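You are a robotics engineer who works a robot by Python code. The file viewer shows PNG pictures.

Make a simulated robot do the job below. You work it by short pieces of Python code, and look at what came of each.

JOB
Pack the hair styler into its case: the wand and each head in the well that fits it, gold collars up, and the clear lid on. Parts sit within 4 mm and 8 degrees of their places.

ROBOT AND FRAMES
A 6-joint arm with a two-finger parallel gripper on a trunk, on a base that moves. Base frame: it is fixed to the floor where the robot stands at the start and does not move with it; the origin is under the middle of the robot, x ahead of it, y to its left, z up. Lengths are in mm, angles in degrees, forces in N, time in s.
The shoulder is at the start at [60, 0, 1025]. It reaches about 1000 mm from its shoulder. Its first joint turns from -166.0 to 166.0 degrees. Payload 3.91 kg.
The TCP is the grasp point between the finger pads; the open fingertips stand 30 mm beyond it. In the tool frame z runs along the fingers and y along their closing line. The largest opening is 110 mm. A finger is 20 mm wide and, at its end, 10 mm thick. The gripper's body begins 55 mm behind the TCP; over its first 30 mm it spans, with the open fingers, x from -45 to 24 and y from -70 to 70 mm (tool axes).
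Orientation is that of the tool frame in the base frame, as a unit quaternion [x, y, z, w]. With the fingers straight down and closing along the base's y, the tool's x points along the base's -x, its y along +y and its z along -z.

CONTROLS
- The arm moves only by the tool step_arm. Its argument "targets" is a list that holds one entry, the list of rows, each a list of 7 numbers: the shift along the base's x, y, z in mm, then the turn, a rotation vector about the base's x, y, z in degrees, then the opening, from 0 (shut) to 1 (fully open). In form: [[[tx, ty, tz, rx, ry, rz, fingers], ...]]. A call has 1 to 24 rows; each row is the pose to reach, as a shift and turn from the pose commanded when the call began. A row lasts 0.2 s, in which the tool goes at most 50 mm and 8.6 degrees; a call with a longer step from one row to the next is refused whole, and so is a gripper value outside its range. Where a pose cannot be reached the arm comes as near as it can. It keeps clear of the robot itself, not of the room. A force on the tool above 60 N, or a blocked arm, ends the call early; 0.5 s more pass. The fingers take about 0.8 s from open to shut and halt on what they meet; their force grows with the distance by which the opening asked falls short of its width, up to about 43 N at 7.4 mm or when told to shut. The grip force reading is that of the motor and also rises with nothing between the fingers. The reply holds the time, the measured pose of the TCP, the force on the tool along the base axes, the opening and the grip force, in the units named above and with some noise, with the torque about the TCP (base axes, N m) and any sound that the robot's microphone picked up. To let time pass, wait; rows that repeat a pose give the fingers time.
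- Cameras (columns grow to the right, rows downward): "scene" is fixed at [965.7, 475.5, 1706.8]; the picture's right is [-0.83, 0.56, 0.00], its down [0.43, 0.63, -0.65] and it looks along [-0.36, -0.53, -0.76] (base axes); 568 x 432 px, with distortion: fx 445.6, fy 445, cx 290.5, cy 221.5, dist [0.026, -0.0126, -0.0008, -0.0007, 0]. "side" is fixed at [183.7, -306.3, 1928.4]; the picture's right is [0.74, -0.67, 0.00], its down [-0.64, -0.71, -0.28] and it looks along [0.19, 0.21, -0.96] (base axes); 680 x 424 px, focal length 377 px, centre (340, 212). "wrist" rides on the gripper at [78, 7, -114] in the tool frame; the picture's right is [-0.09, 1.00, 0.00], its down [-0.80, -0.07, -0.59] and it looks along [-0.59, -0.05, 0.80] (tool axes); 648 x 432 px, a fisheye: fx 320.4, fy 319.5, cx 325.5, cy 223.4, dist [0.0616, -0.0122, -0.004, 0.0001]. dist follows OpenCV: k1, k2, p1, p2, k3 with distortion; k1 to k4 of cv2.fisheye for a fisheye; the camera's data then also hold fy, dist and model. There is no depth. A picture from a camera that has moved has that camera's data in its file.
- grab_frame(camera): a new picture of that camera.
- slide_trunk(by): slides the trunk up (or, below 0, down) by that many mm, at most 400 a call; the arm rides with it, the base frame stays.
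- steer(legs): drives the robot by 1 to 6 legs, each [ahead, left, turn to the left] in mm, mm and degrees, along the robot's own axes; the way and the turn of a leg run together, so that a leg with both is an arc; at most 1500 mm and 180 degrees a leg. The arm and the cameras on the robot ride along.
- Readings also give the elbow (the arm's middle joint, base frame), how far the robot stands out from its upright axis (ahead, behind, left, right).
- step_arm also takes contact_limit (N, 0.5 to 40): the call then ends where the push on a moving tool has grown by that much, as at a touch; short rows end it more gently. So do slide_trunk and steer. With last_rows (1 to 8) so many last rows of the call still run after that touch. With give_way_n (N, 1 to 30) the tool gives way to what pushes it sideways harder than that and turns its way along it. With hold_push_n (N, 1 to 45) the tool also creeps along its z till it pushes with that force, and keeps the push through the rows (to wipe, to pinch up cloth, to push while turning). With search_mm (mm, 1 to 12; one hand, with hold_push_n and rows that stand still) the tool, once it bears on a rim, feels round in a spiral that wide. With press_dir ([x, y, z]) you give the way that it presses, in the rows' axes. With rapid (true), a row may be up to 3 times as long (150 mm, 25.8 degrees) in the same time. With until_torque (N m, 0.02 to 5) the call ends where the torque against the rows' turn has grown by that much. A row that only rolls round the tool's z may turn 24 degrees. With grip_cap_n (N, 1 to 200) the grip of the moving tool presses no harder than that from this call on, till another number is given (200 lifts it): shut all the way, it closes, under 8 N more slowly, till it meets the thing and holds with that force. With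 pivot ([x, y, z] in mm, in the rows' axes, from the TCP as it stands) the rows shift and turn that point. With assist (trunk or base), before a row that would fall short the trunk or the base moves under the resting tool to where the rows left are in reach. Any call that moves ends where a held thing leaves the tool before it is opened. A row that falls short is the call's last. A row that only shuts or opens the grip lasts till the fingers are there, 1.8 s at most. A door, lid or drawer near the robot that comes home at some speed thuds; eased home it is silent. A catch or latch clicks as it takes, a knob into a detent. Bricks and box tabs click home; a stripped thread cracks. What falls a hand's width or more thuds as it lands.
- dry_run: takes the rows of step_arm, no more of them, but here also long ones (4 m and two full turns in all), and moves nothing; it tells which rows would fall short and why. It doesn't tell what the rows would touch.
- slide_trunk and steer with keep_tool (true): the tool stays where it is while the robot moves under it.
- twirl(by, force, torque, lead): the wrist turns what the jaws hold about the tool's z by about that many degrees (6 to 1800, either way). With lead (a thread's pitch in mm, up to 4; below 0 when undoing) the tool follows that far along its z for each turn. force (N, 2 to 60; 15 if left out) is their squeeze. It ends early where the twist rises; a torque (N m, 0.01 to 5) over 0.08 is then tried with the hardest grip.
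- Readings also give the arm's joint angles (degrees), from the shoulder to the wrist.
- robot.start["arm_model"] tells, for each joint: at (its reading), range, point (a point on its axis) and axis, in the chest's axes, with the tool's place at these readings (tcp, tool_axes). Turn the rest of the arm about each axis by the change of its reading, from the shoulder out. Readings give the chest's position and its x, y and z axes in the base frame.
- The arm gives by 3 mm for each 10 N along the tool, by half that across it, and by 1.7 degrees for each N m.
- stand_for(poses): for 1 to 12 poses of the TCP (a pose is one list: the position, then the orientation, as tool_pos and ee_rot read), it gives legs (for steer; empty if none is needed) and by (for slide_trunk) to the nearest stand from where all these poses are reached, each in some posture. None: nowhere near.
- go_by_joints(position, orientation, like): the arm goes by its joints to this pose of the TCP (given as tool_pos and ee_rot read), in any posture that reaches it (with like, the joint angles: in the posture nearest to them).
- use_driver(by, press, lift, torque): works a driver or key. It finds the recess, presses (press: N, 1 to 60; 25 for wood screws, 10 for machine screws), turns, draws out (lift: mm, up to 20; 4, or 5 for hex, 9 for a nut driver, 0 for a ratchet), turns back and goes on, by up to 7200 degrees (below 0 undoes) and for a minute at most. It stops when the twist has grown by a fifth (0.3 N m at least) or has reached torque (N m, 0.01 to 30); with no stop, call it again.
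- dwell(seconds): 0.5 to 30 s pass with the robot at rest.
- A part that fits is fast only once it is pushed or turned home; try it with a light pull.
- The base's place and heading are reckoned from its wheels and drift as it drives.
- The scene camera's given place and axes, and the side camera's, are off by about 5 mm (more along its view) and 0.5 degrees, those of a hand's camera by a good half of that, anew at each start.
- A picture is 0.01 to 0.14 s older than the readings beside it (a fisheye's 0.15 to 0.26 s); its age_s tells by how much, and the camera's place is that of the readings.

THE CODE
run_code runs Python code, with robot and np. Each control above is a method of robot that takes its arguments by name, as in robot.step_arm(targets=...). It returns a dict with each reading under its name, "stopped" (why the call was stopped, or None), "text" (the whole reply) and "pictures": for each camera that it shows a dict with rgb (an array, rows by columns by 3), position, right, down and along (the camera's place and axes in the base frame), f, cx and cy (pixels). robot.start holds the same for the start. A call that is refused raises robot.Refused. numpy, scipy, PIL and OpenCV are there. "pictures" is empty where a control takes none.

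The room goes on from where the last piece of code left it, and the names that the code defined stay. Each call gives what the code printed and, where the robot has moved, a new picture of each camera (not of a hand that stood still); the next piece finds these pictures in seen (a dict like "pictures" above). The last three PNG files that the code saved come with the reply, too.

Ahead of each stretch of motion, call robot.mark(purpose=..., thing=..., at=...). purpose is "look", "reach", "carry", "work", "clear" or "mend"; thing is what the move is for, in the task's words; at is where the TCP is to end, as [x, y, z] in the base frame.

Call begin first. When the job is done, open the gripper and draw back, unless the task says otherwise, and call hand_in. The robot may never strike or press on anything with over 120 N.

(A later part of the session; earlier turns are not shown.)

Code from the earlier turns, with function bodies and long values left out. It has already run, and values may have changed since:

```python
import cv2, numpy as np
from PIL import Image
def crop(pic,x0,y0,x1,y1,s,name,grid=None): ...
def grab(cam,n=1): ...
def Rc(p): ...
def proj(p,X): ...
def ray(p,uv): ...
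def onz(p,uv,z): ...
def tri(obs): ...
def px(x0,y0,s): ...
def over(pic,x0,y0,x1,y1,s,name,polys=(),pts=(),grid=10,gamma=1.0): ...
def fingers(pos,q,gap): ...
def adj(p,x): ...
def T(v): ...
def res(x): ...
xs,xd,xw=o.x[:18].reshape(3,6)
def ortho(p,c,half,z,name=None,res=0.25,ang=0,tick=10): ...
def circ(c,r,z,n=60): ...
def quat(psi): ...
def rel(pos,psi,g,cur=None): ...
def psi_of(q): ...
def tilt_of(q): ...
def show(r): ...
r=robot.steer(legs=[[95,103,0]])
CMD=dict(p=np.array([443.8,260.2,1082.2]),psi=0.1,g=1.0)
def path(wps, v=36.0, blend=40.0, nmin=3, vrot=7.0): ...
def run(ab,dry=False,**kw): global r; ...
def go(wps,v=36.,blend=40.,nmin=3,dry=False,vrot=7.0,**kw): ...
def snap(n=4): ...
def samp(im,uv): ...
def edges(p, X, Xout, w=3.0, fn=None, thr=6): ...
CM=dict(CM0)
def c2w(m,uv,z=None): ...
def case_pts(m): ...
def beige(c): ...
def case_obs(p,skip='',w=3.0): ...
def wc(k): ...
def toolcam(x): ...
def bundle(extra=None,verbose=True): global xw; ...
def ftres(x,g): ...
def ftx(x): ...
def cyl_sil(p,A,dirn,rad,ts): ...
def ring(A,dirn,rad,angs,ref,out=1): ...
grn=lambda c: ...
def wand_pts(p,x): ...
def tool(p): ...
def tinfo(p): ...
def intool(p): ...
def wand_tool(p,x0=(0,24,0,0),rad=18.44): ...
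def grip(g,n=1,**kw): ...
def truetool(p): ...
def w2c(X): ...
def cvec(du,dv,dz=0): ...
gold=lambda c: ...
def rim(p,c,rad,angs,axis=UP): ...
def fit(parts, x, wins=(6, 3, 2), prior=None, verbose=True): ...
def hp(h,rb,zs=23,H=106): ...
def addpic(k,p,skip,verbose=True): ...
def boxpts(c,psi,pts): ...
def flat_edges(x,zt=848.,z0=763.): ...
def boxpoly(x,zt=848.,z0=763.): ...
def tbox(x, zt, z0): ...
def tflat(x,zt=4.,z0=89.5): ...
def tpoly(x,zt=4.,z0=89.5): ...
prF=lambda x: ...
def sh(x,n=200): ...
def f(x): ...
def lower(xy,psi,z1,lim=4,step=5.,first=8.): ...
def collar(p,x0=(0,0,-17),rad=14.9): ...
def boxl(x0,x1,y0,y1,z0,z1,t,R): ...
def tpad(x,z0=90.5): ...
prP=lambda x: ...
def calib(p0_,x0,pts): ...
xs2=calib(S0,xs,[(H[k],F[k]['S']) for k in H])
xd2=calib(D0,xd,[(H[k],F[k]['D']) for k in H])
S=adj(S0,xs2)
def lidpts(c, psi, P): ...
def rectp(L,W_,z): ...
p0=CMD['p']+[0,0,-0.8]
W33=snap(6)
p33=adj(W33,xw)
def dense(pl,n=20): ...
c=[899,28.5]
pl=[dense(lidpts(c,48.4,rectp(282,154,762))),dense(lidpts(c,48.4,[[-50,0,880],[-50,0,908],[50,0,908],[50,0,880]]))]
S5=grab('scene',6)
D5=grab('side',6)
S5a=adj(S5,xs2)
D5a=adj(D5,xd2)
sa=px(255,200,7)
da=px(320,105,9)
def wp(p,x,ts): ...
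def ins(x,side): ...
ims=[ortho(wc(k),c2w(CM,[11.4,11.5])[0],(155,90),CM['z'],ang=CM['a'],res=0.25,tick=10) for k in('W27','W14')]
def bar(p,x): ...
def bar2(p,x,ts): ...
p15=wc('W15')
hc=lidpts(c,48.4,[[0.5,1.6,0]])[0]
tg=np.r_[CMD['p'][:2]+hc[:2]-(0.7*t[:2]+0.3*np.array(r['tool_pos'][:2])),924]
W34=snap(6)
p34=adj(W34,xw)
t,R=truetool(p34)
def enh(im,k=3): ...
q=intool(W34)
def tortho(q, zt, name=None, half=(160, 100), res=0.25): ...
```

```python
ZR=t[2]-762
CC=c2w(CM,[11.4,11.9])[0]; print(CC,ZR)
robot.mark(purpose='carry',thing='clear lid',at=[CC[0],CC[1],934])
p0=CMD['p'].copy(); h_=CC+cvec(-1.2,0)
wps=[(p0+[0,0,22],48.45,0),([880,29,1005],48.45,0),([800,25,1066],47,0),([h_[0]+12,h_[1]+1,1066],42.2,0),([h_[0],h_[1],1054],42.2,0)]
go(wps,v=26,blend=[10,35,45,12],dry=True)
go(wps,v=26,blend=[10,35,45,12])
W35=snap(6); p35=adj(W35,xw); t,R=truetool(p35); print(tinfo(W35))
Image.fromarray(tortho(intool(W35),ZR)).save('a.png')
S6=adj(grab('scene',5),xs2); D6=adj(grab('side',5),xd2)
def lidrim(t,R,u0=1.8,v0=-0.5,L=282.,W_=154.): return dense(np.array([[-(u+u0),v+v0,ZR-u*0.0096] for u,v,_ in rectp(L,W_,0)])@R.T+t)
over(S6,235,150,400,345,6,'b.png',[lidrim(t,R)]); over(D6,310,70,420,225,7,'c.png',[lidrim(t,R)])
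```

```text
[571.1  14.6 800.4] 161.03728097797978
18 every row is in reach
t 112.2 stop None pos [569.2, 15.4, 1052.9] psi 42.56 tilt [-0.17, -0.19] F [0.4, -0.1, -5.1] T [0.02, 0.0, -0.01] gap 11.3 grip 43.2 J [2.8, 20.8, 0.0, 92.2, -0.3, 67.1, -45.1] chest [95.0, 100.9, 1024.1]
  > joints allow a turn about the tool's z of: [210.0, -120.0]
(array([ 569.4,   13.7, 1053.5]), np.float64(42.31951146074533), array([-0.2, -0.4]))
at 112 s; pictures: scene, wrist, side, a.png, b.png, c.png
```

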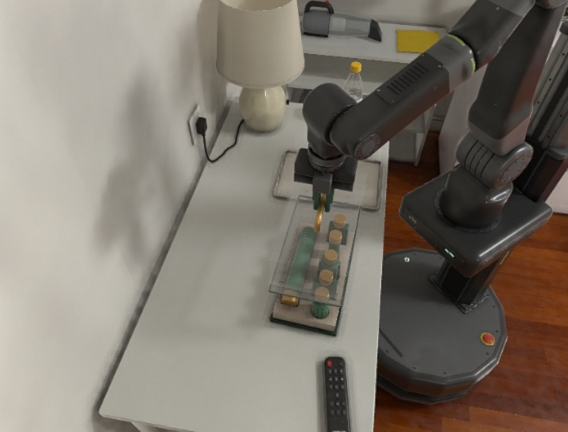

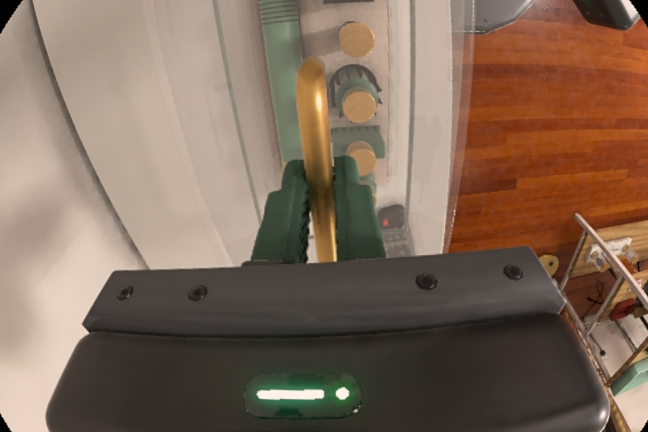

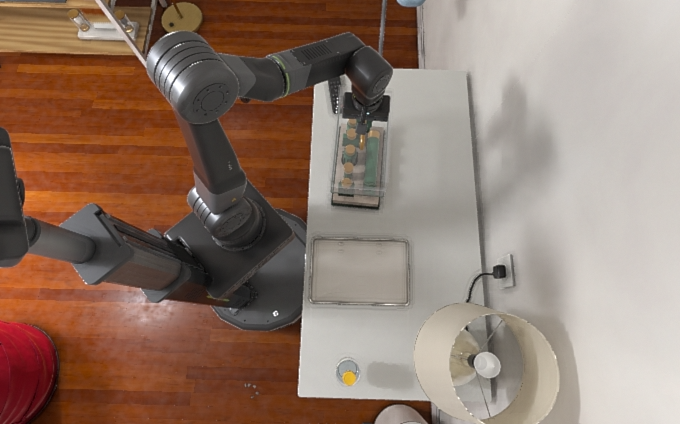

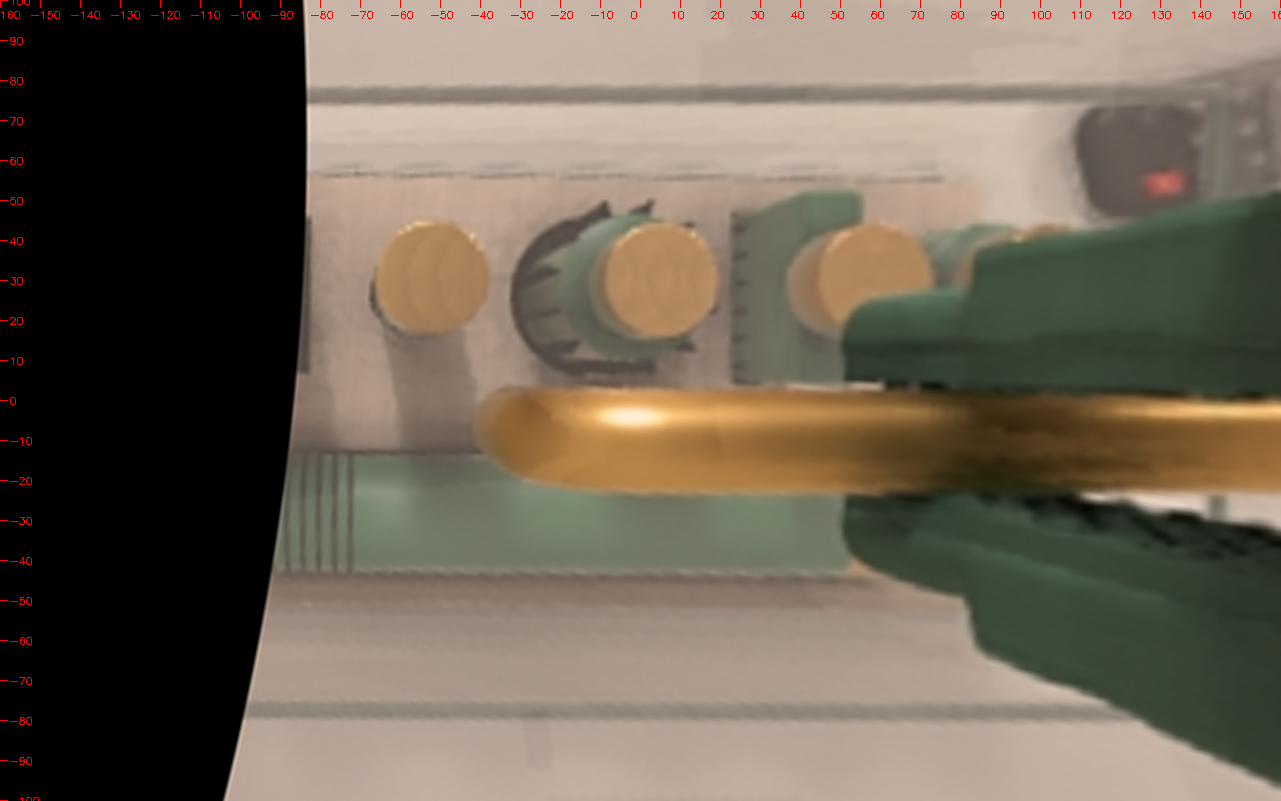

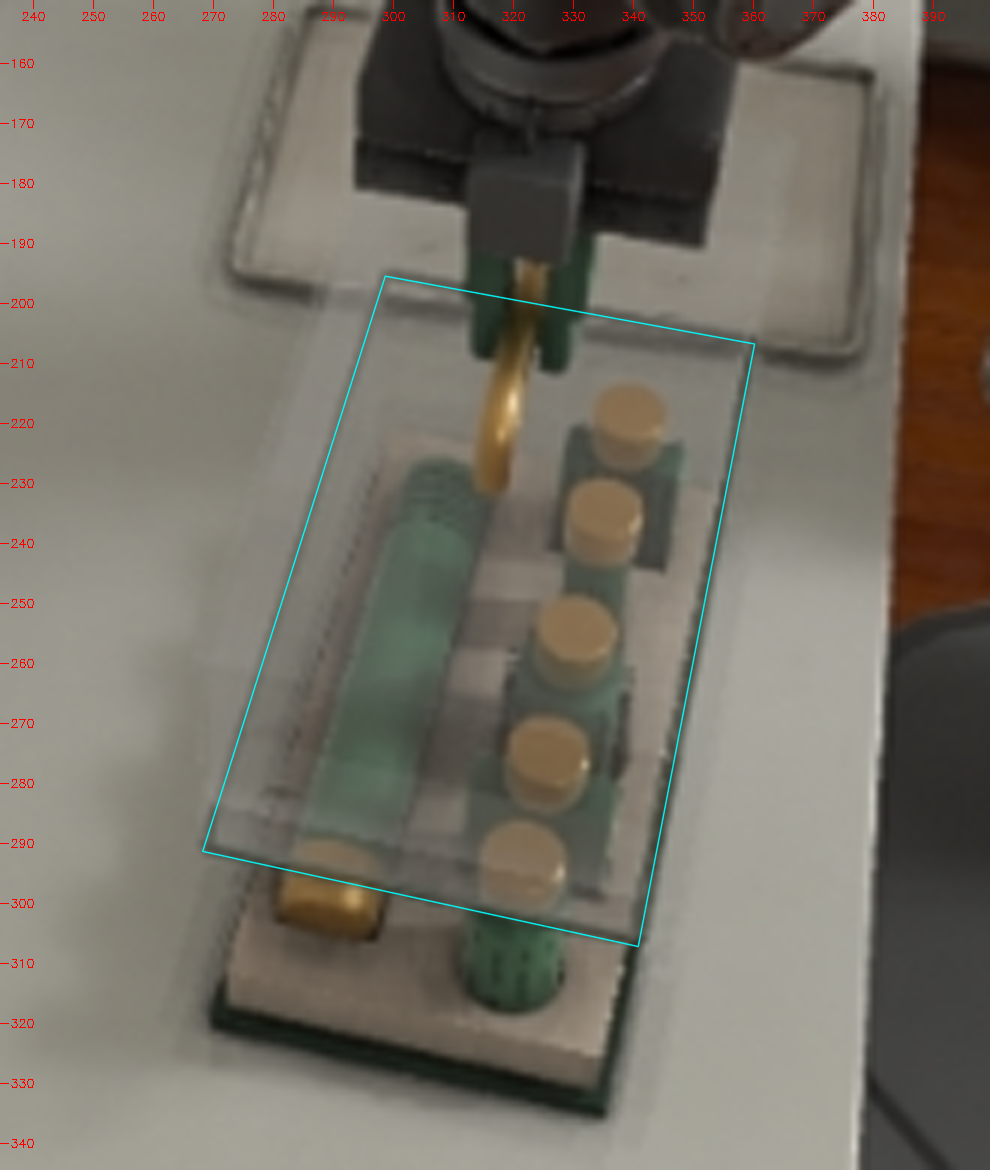

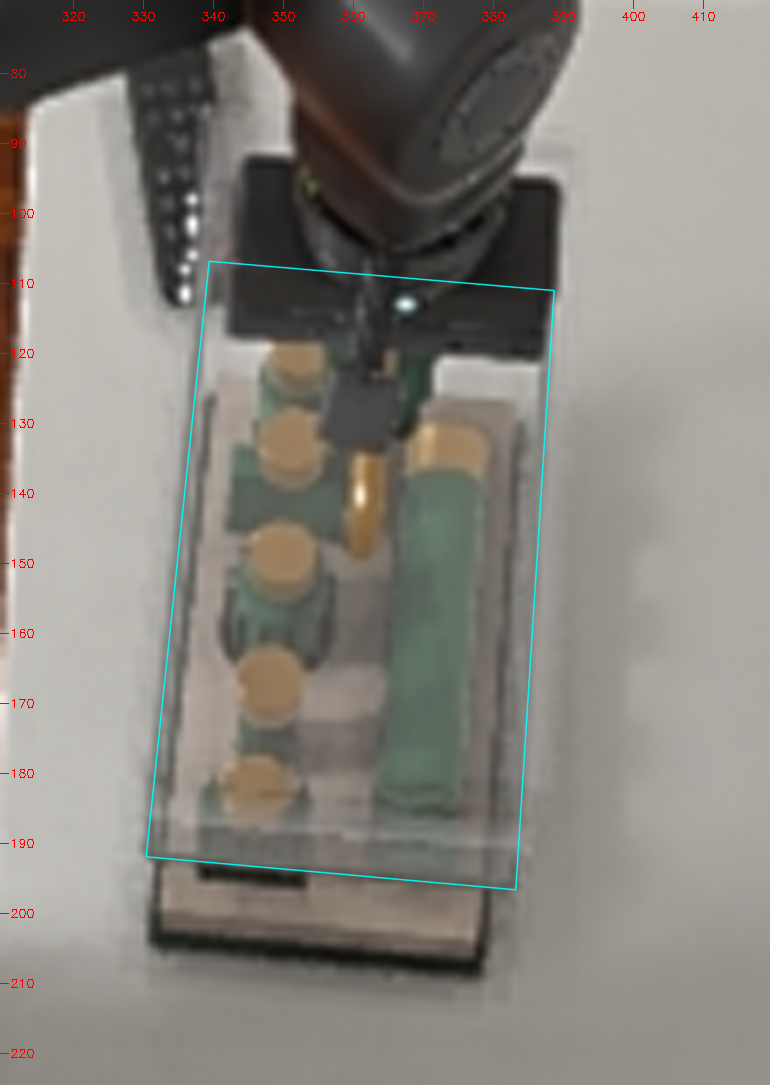

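```python
lc=t+R@[-1.8,-0.5,ZR]; e_=w2c(lc)[0]-[11.4,11.9]; print(e_)
h2=CMD['p']+cvec(-0.6*e_[0],-0.6*e_[1])
go([([h2[0],h2[1],1035],41.8,0),([h2[0],h2[1],971],41.8,0)],v=15,blend=10)
W36=snap(6); p36=adj(W36,xw); t,R=truetool(p36); print(tinfo(W36))
lc=t+R@[-1.8,-0.5,ZR]; print(w2c(lc)[0]-[11.4,11.9],lc)
im=tortho(intool(W36),ZR); im2=tortho(intool(W36),t[2]-CM['z']); Image.fromarray(np.vstack([im,im2])[:,250:]).save('a.png')
S7=adj(grab('scene',6),xs2); D7=adj(grab('side',6),xd2)
crop(S7,255,200,370,345,8,'b.png',10); crop(D7,320,105,400,215,9,'c.png',10)
```

```text
[-1.3 -0.4]
t 114.1 stop None pos [569.6, 16.5, 969.6] psi 42.09 tilt [-0.09, -0.4] F [-0.8, 0.5, -5.0] T [0.0, -0.01, 0.02] gap 11.3 grip 43.2 J [2.7, 28.1, 0.0, 98.2, -0.4, 53.8, -44.4] chest [95.3, 100.9, 1024.1]
  > joints allow a turn about the tool's z of: [210.0, -120.0]
(array([571.4,  15.8, 969.2]), np.float64(41.922878098699286), array([-0.3, -0.3]))
[1.7 0.1] [572.3  15.8 808.2]
at 114 s; pictures: scene, wrist, side, a.png, b.png, c.png
```

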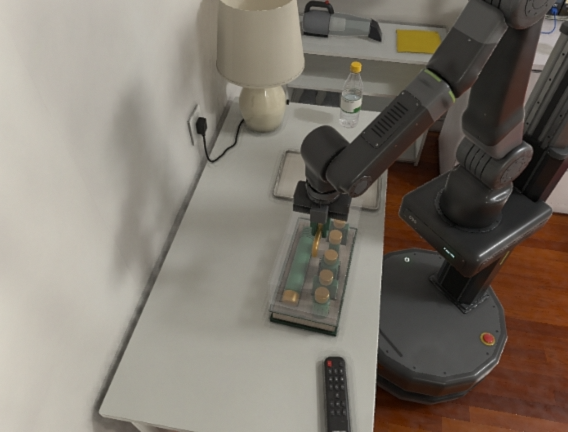

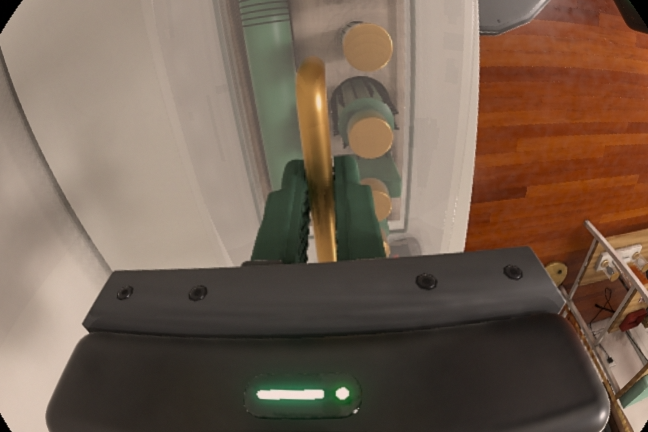

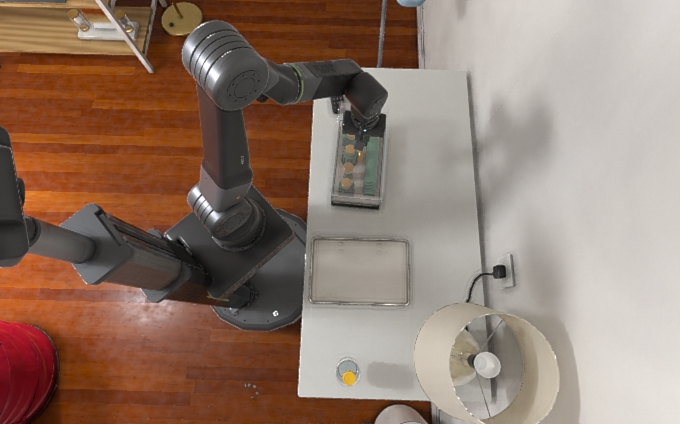

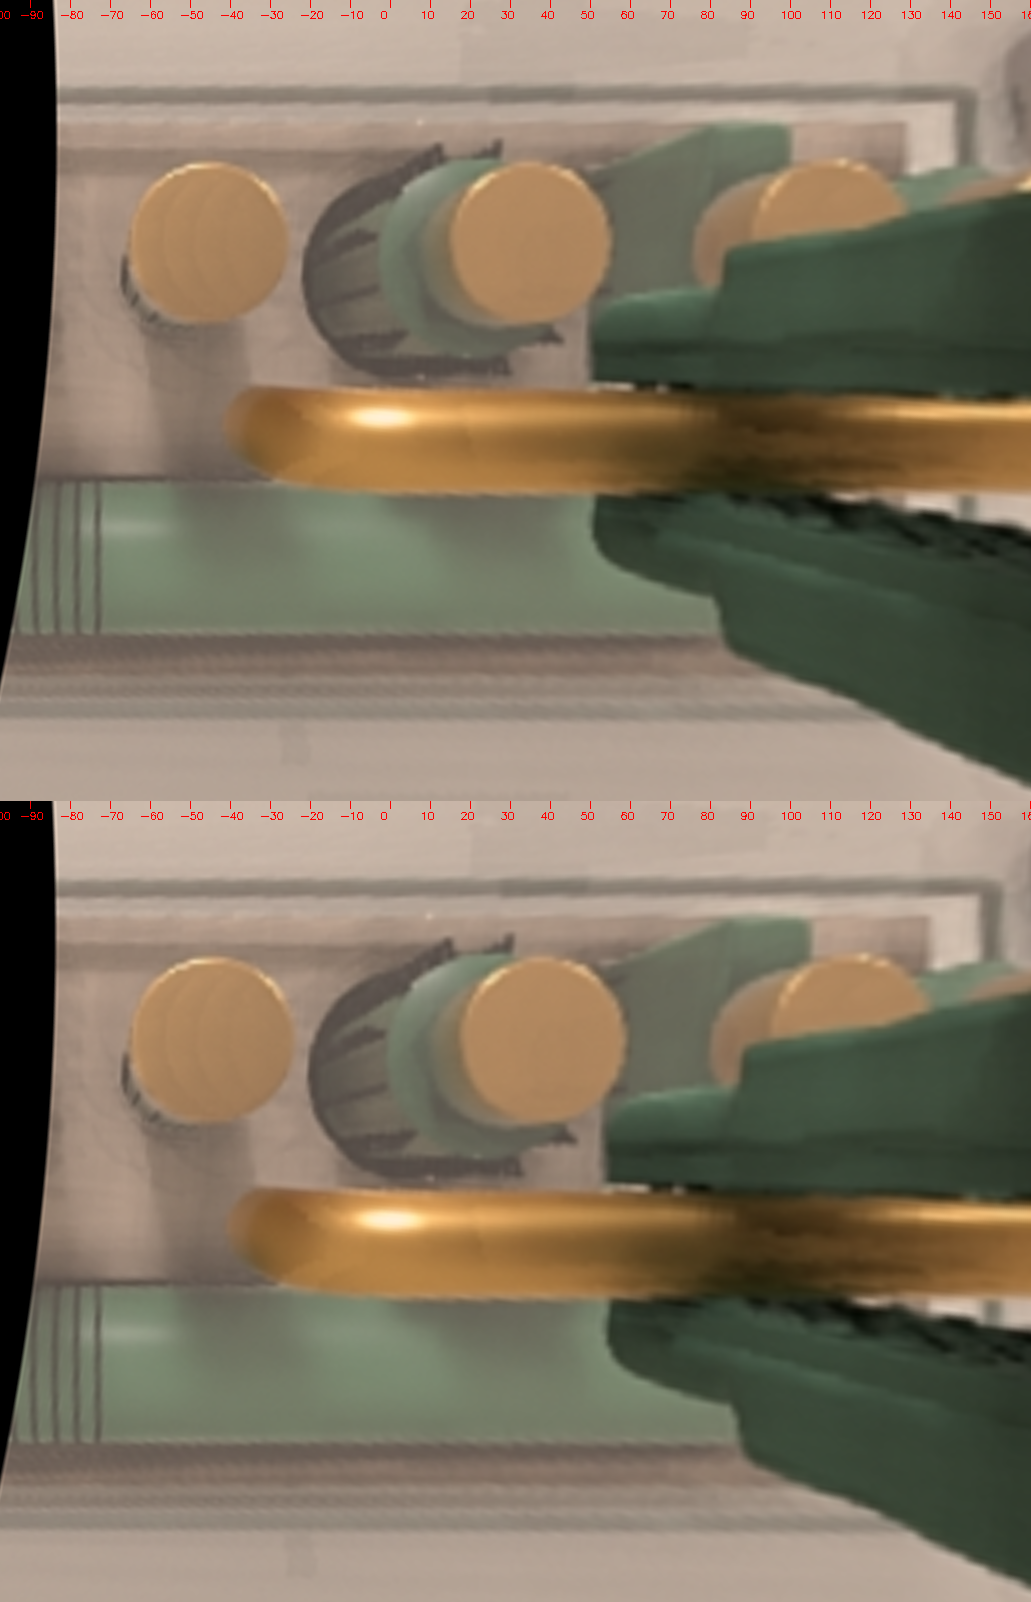

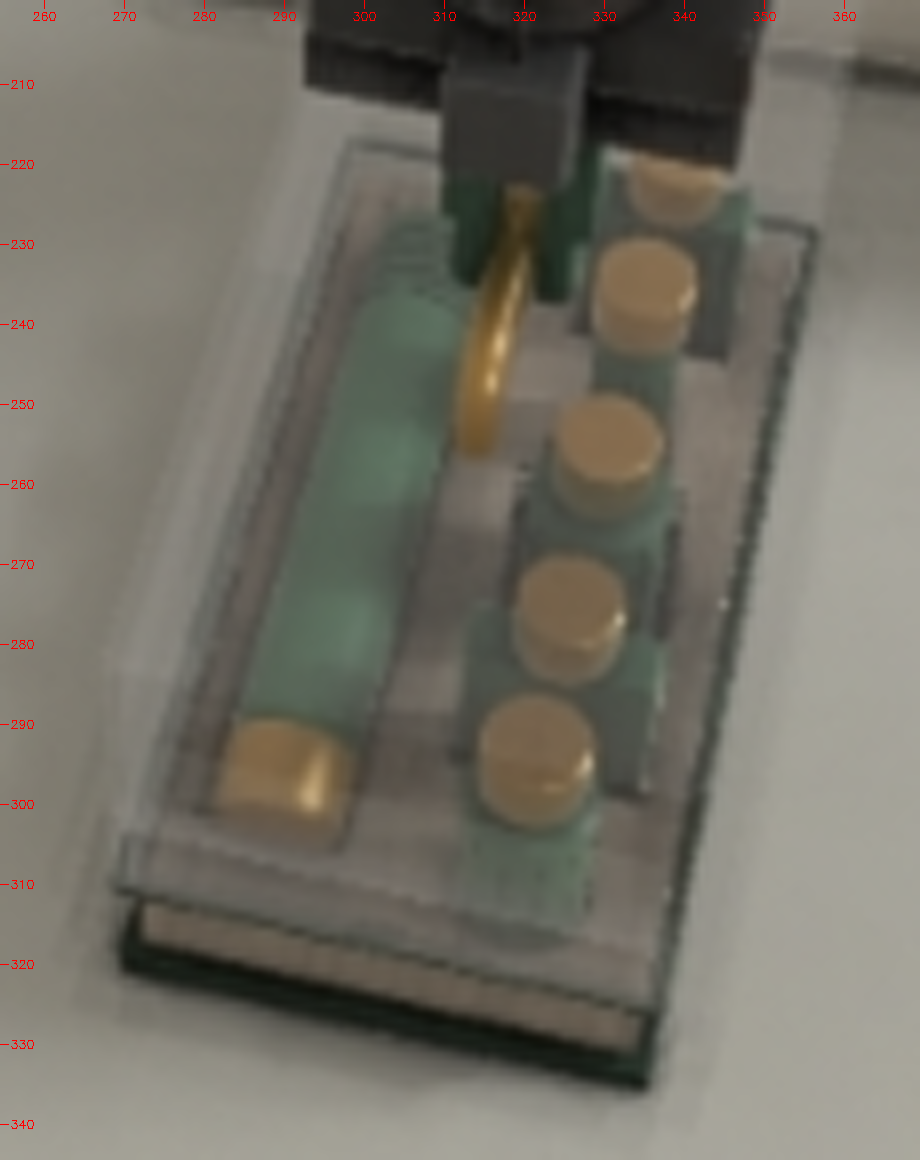

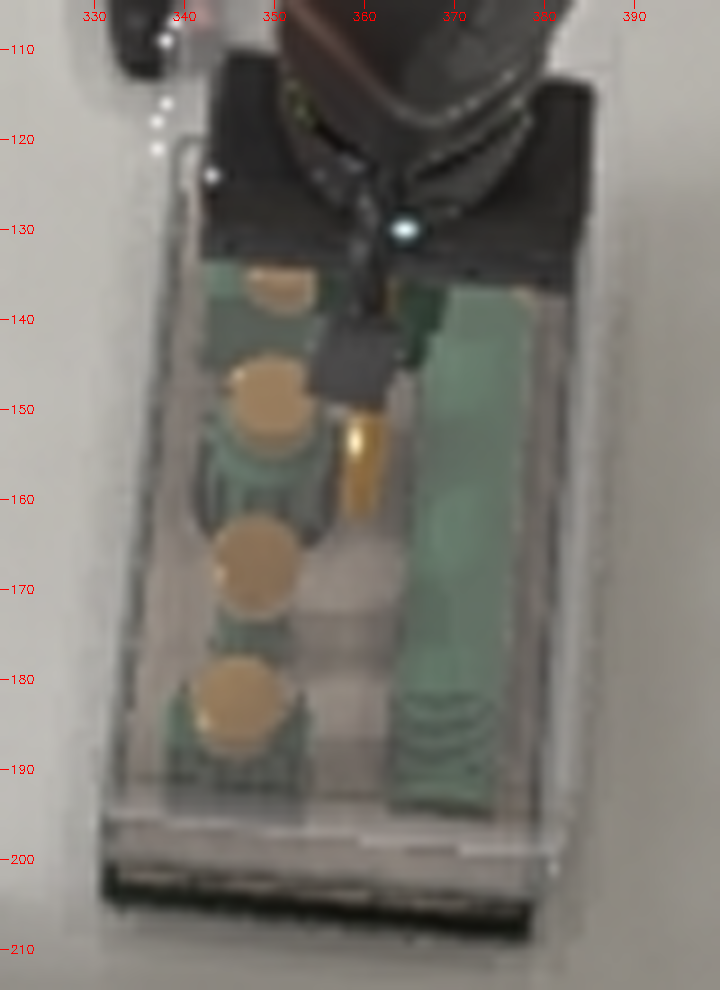

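```python
lower(CMD['p']+cvec(-1.1,0),41.85,929,lim=5,step=4.5,first=4.5)
W37=snap(5); p37=adj(W37,xw); t,R=truetool(p37); print(tinfo(W37),t[2]-ZR)
im=tortho(intool(W37),ZR); Image.fromarray(im[:,250:]).save('a.png')
S8=adj(grab('scene',6),xs2); D8=adj(grab('side',6),xd2)
crop(S8,255,200,370,345,8,'b.png',10); crop(D8,320,105,400,215,9,'c.png',10)
```

```text
t 116.7 stop stopped in row 10: the force on the tool changed by as much as was asked; the commanded pose now lies on the row's line, as far along as the tool got pos [569.8, 13.4, 934.5] psi 41.94 tilt [-0.24, -0.34] F [-0.2, -0.7, -5.5] T [0.0, -0.03, 0.03] gap 11.3 grip 43.1 J [2.8, 31.7, 0.0, 100.2, -0.4, 48.3, -44.4] chest [95.2, 100.9, 1024.1]
  > joints allow a turn about the tool's z of: [210.0, -120.0]
  > stopped in row 10: the force on the tool changed by as much as was asked; the commanded pose now lies on the row's line, as far along as the tool got
(array([569.9,  15.9, 934.8]), np.float64(41.90228228544061), array([-0.3, -0.3])) 773.7378384399689
at 117 s; pictures: scene, wrist, side, a.png, b.png, c.png
```

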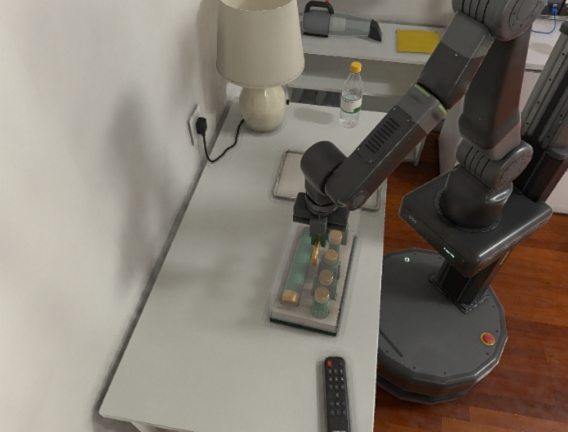

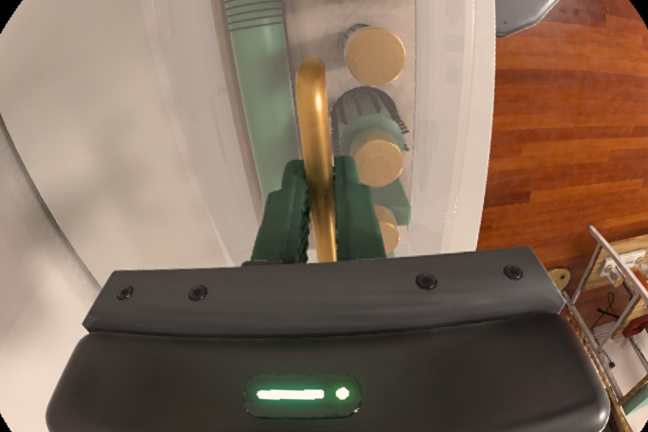

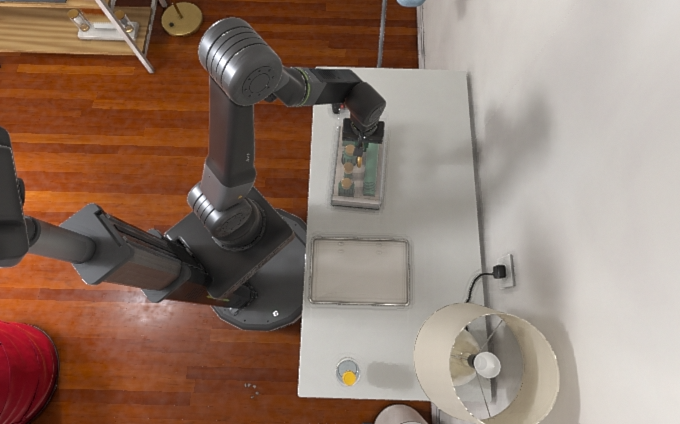

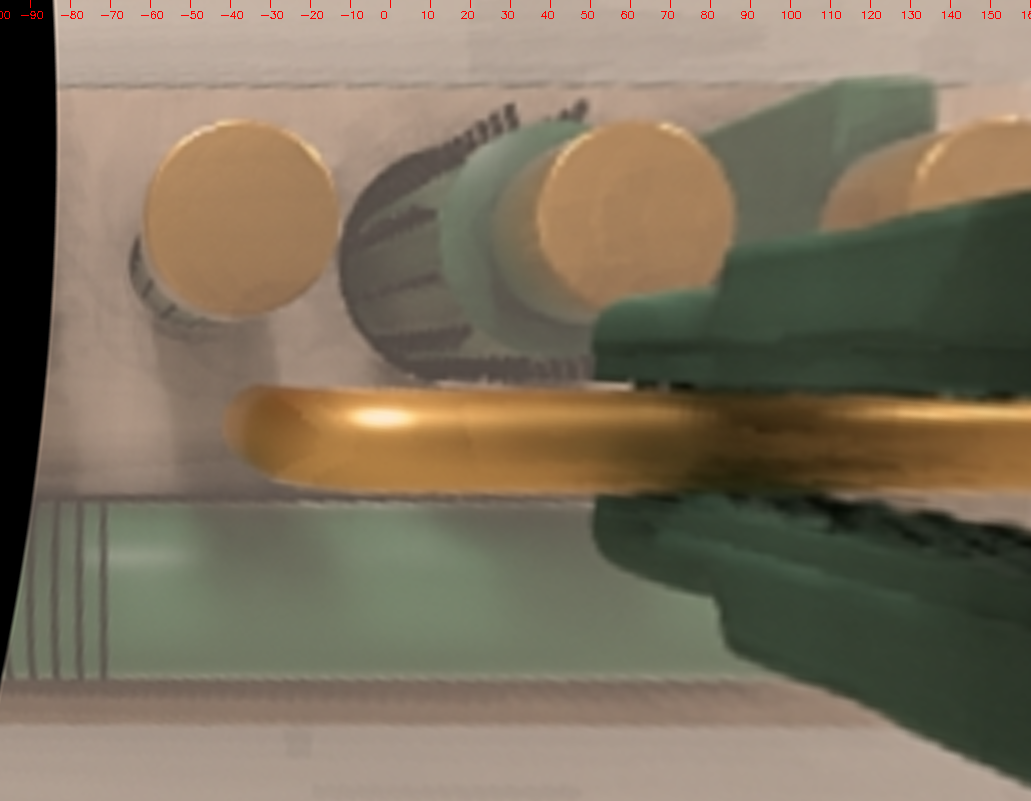

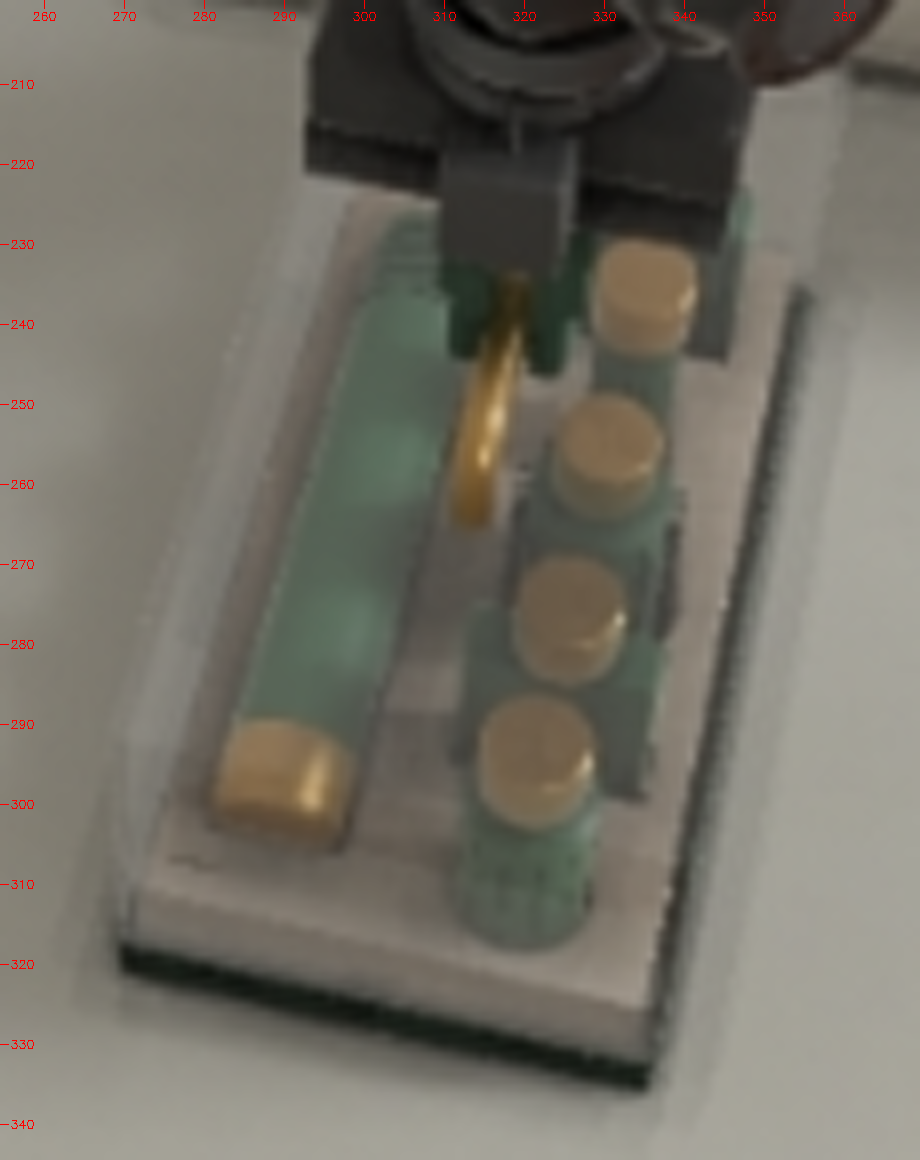

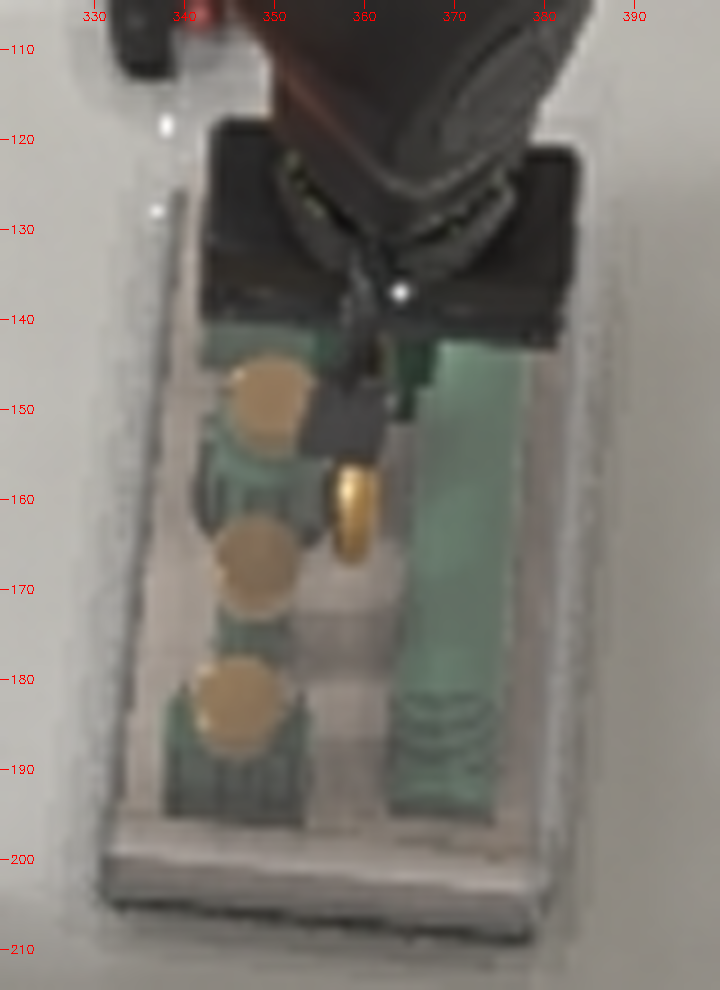

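```python
robot.mark(purpose='work',thing='clear lid',at=[570,14.5,933])
p0=CMD['p'].copy()
run(np.array([np.r_[p0+[0,0,-d],CMD['psi'],0] for d in(2,4,6,7.5,7.5,7.5)]))
W38=snap(4); print(tinfo(W38))
im=tortho(intool(W38),ZR); Image.fromarray(im[:,250:]).save('a.png')
```

```text
t 118.0 stop None pos [569.8, 13.4, 934.5] psi 41.94 tilt [-0.13, -0.3] F [0.2, 1.0, 14.1] T [-0.02, 0.12, -0.04] gap 11.3 grip 43.4 J [2.9, 31.9, 0.0, 100.0, -0.5, 48.2, -44.4] chest [94.5, 101.2, 1025.3]
  > mean force: [0.37, 1.46, 14.51]
  > joints allow a turn about the tool's z of: [210.0, -120.0]
(array([569.9,  15.9, 934.6]), np.float64(41.95527903504909), array([-0.2, -0.3]))
at 118 s; pictures: scene, wrist, side, a.png
```

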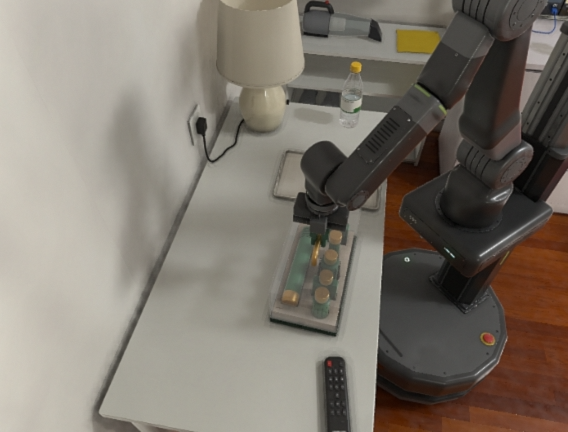

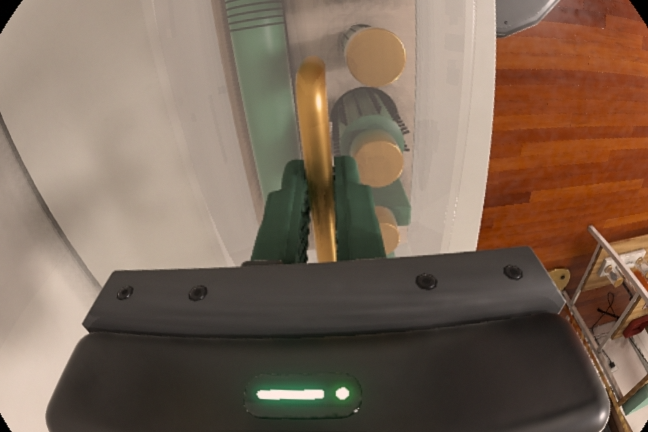

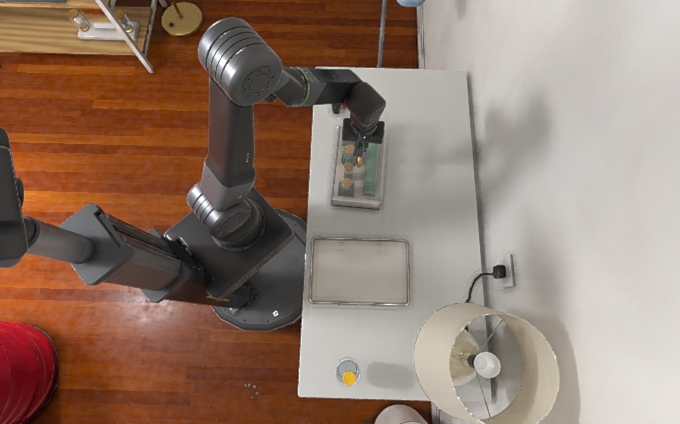

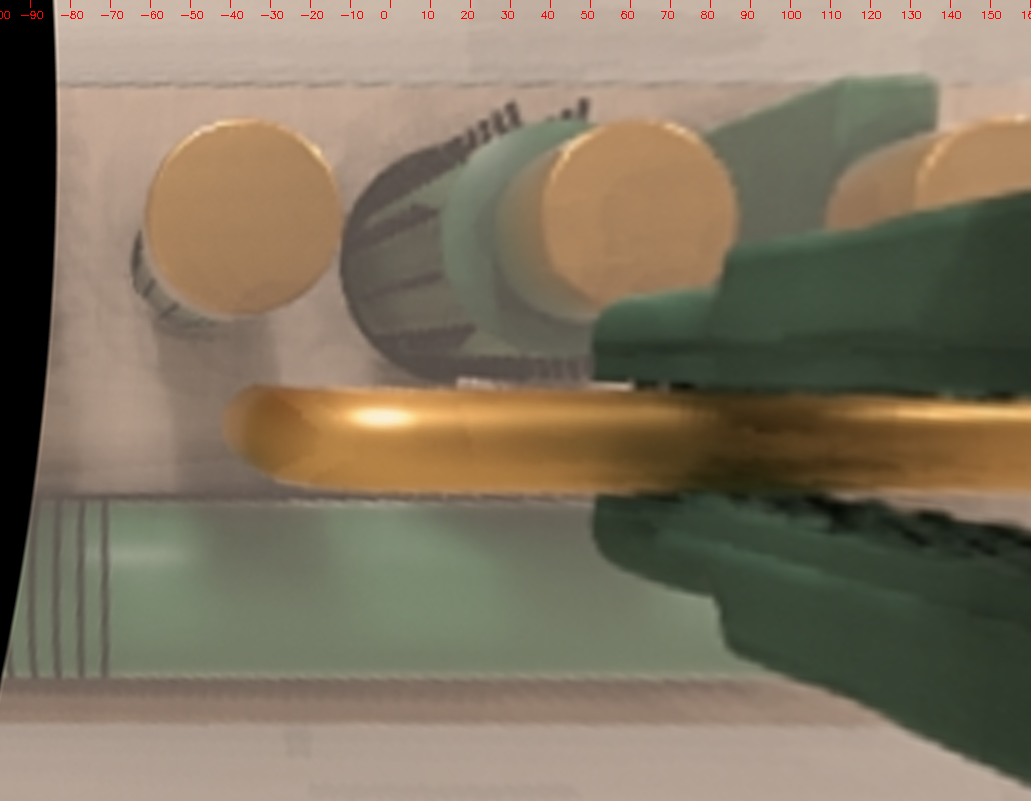

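```python
robot.mark(purpose='clear',thing='clear lid',at=[470,110,1080])
run(np.array([np.r_[p0+[0,0,-d],CMD['psi'],g] for d,g in((4.5,0),(2,0),(2,0.35),(2,0.35))]))
go([(p0+[0,0,85],41.85,0.6),([470,110,1080],30,1.0)],v=30,blend=40)
S9=adj(grab('scene',8),xs2); D9=adj(grab('side',8),xd2); W39=snap(5)
pl=[dense(lidpts(CC,CM['a'],rectp(282,154,774))),dense(lidpts(CC,CM['a'],[[-50,0,892],[-50,0,925],[50,0,925],[50,0,892]]))]
over(S9,250,180,375,345,7,'a.png',pl); crop(D9,315,95,405,215,9,'b.png',10); crop(W39,0,0,648,280,2,'c.png',20)
```

```text
t 119.3 stop None pos [570.5, 15.4, 931.5] psi 42.09 tilt [-0.24, -0.34] F [0.2, -0.6, -0.7] T [-0.03, 0.02, -0.05] gap 38.2 grip 0.0 J [2.9, 32.0, 0.0, 100.1, -0.5, 48.0, -44.5] chest [96.0, 101.0, 1025.6]
  > mean force: [0.27, -0.14, -0.2]
  > joints allow a turn about the tool's z of: [210.0, -120.0]
t 122.4 stop None pos [470.7, 110.8, 1080.1] psi 29.91 tilt [0.01, -0.47] F [0.3, -0.9, -0.6] T [0.02, 0.0, 0.01] gap 109.8 grip 0.1 J [-13.7, 5.4, 0.0, 105.3, -0.4, 69.4, -16.1] chest [94.6, 102.2, 1024.8]
  > joints allow a turn about the tool's z of: [180.0, -150.0]
at 122 s; pictures: scene, wrist, side, a.png, b.png, c.png
```

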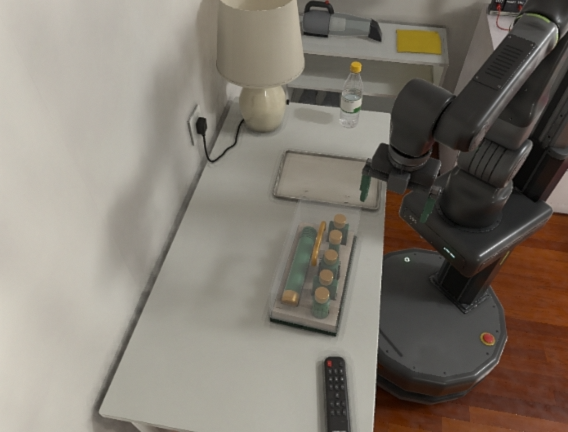

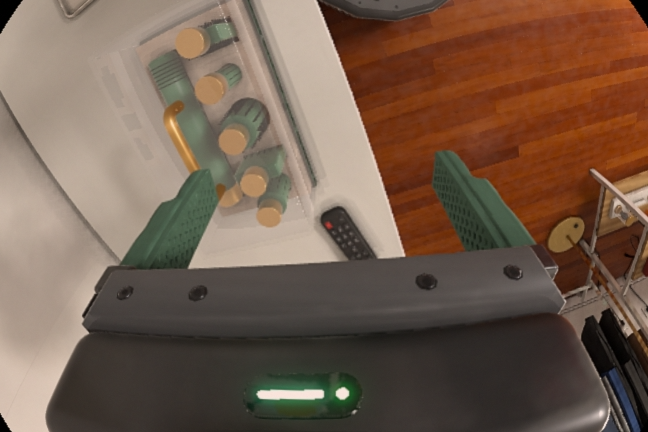

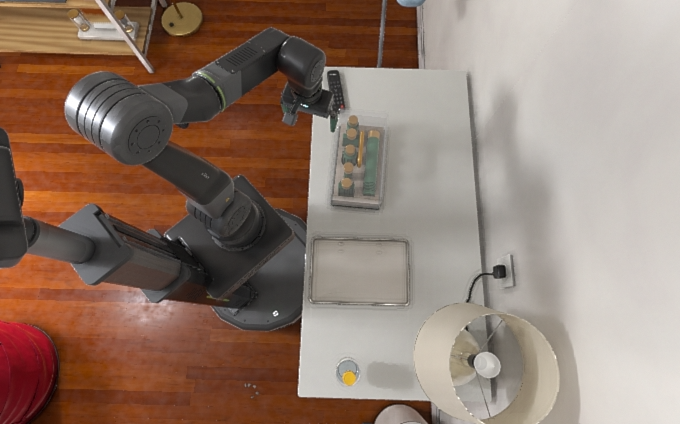

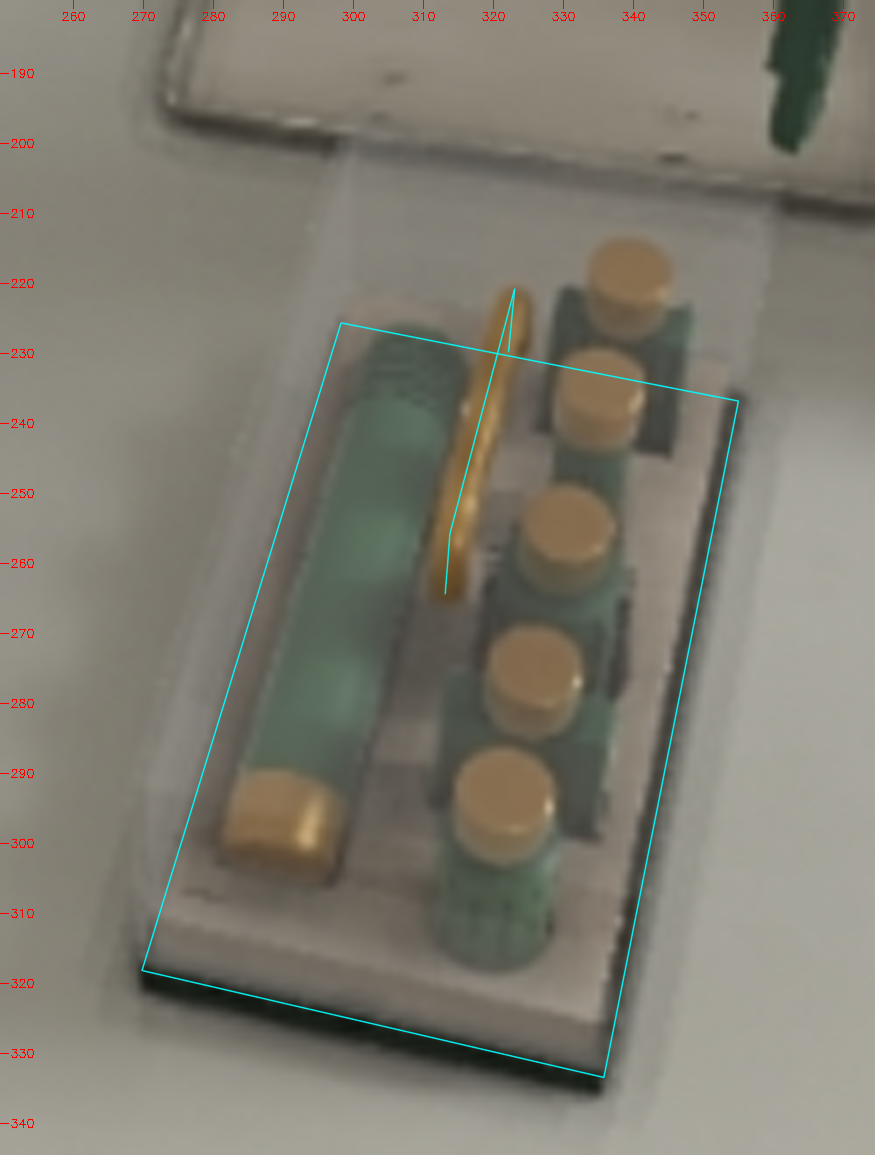

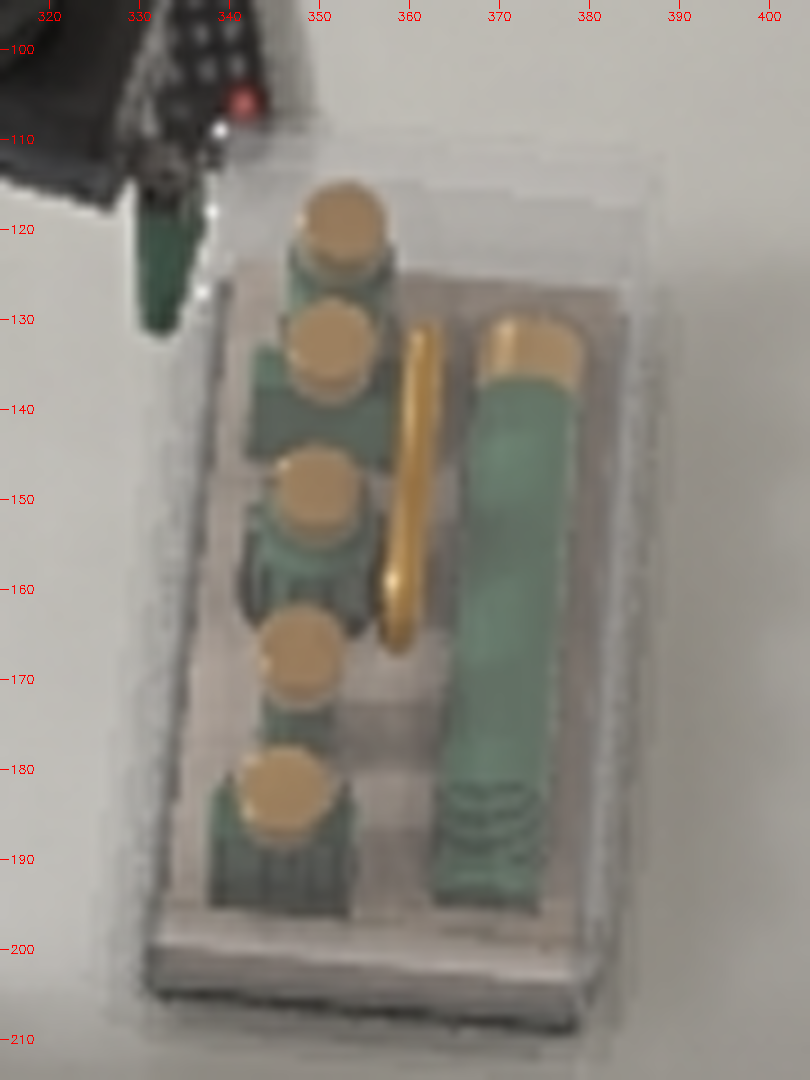

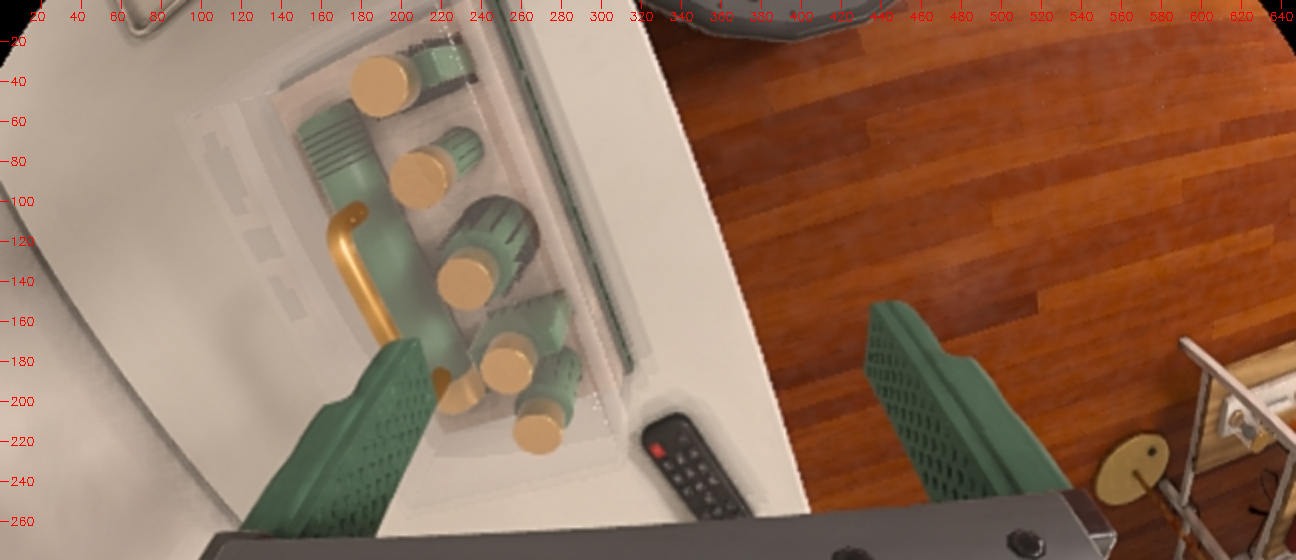

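Request:
hand_in()

```text
Handed in.
```

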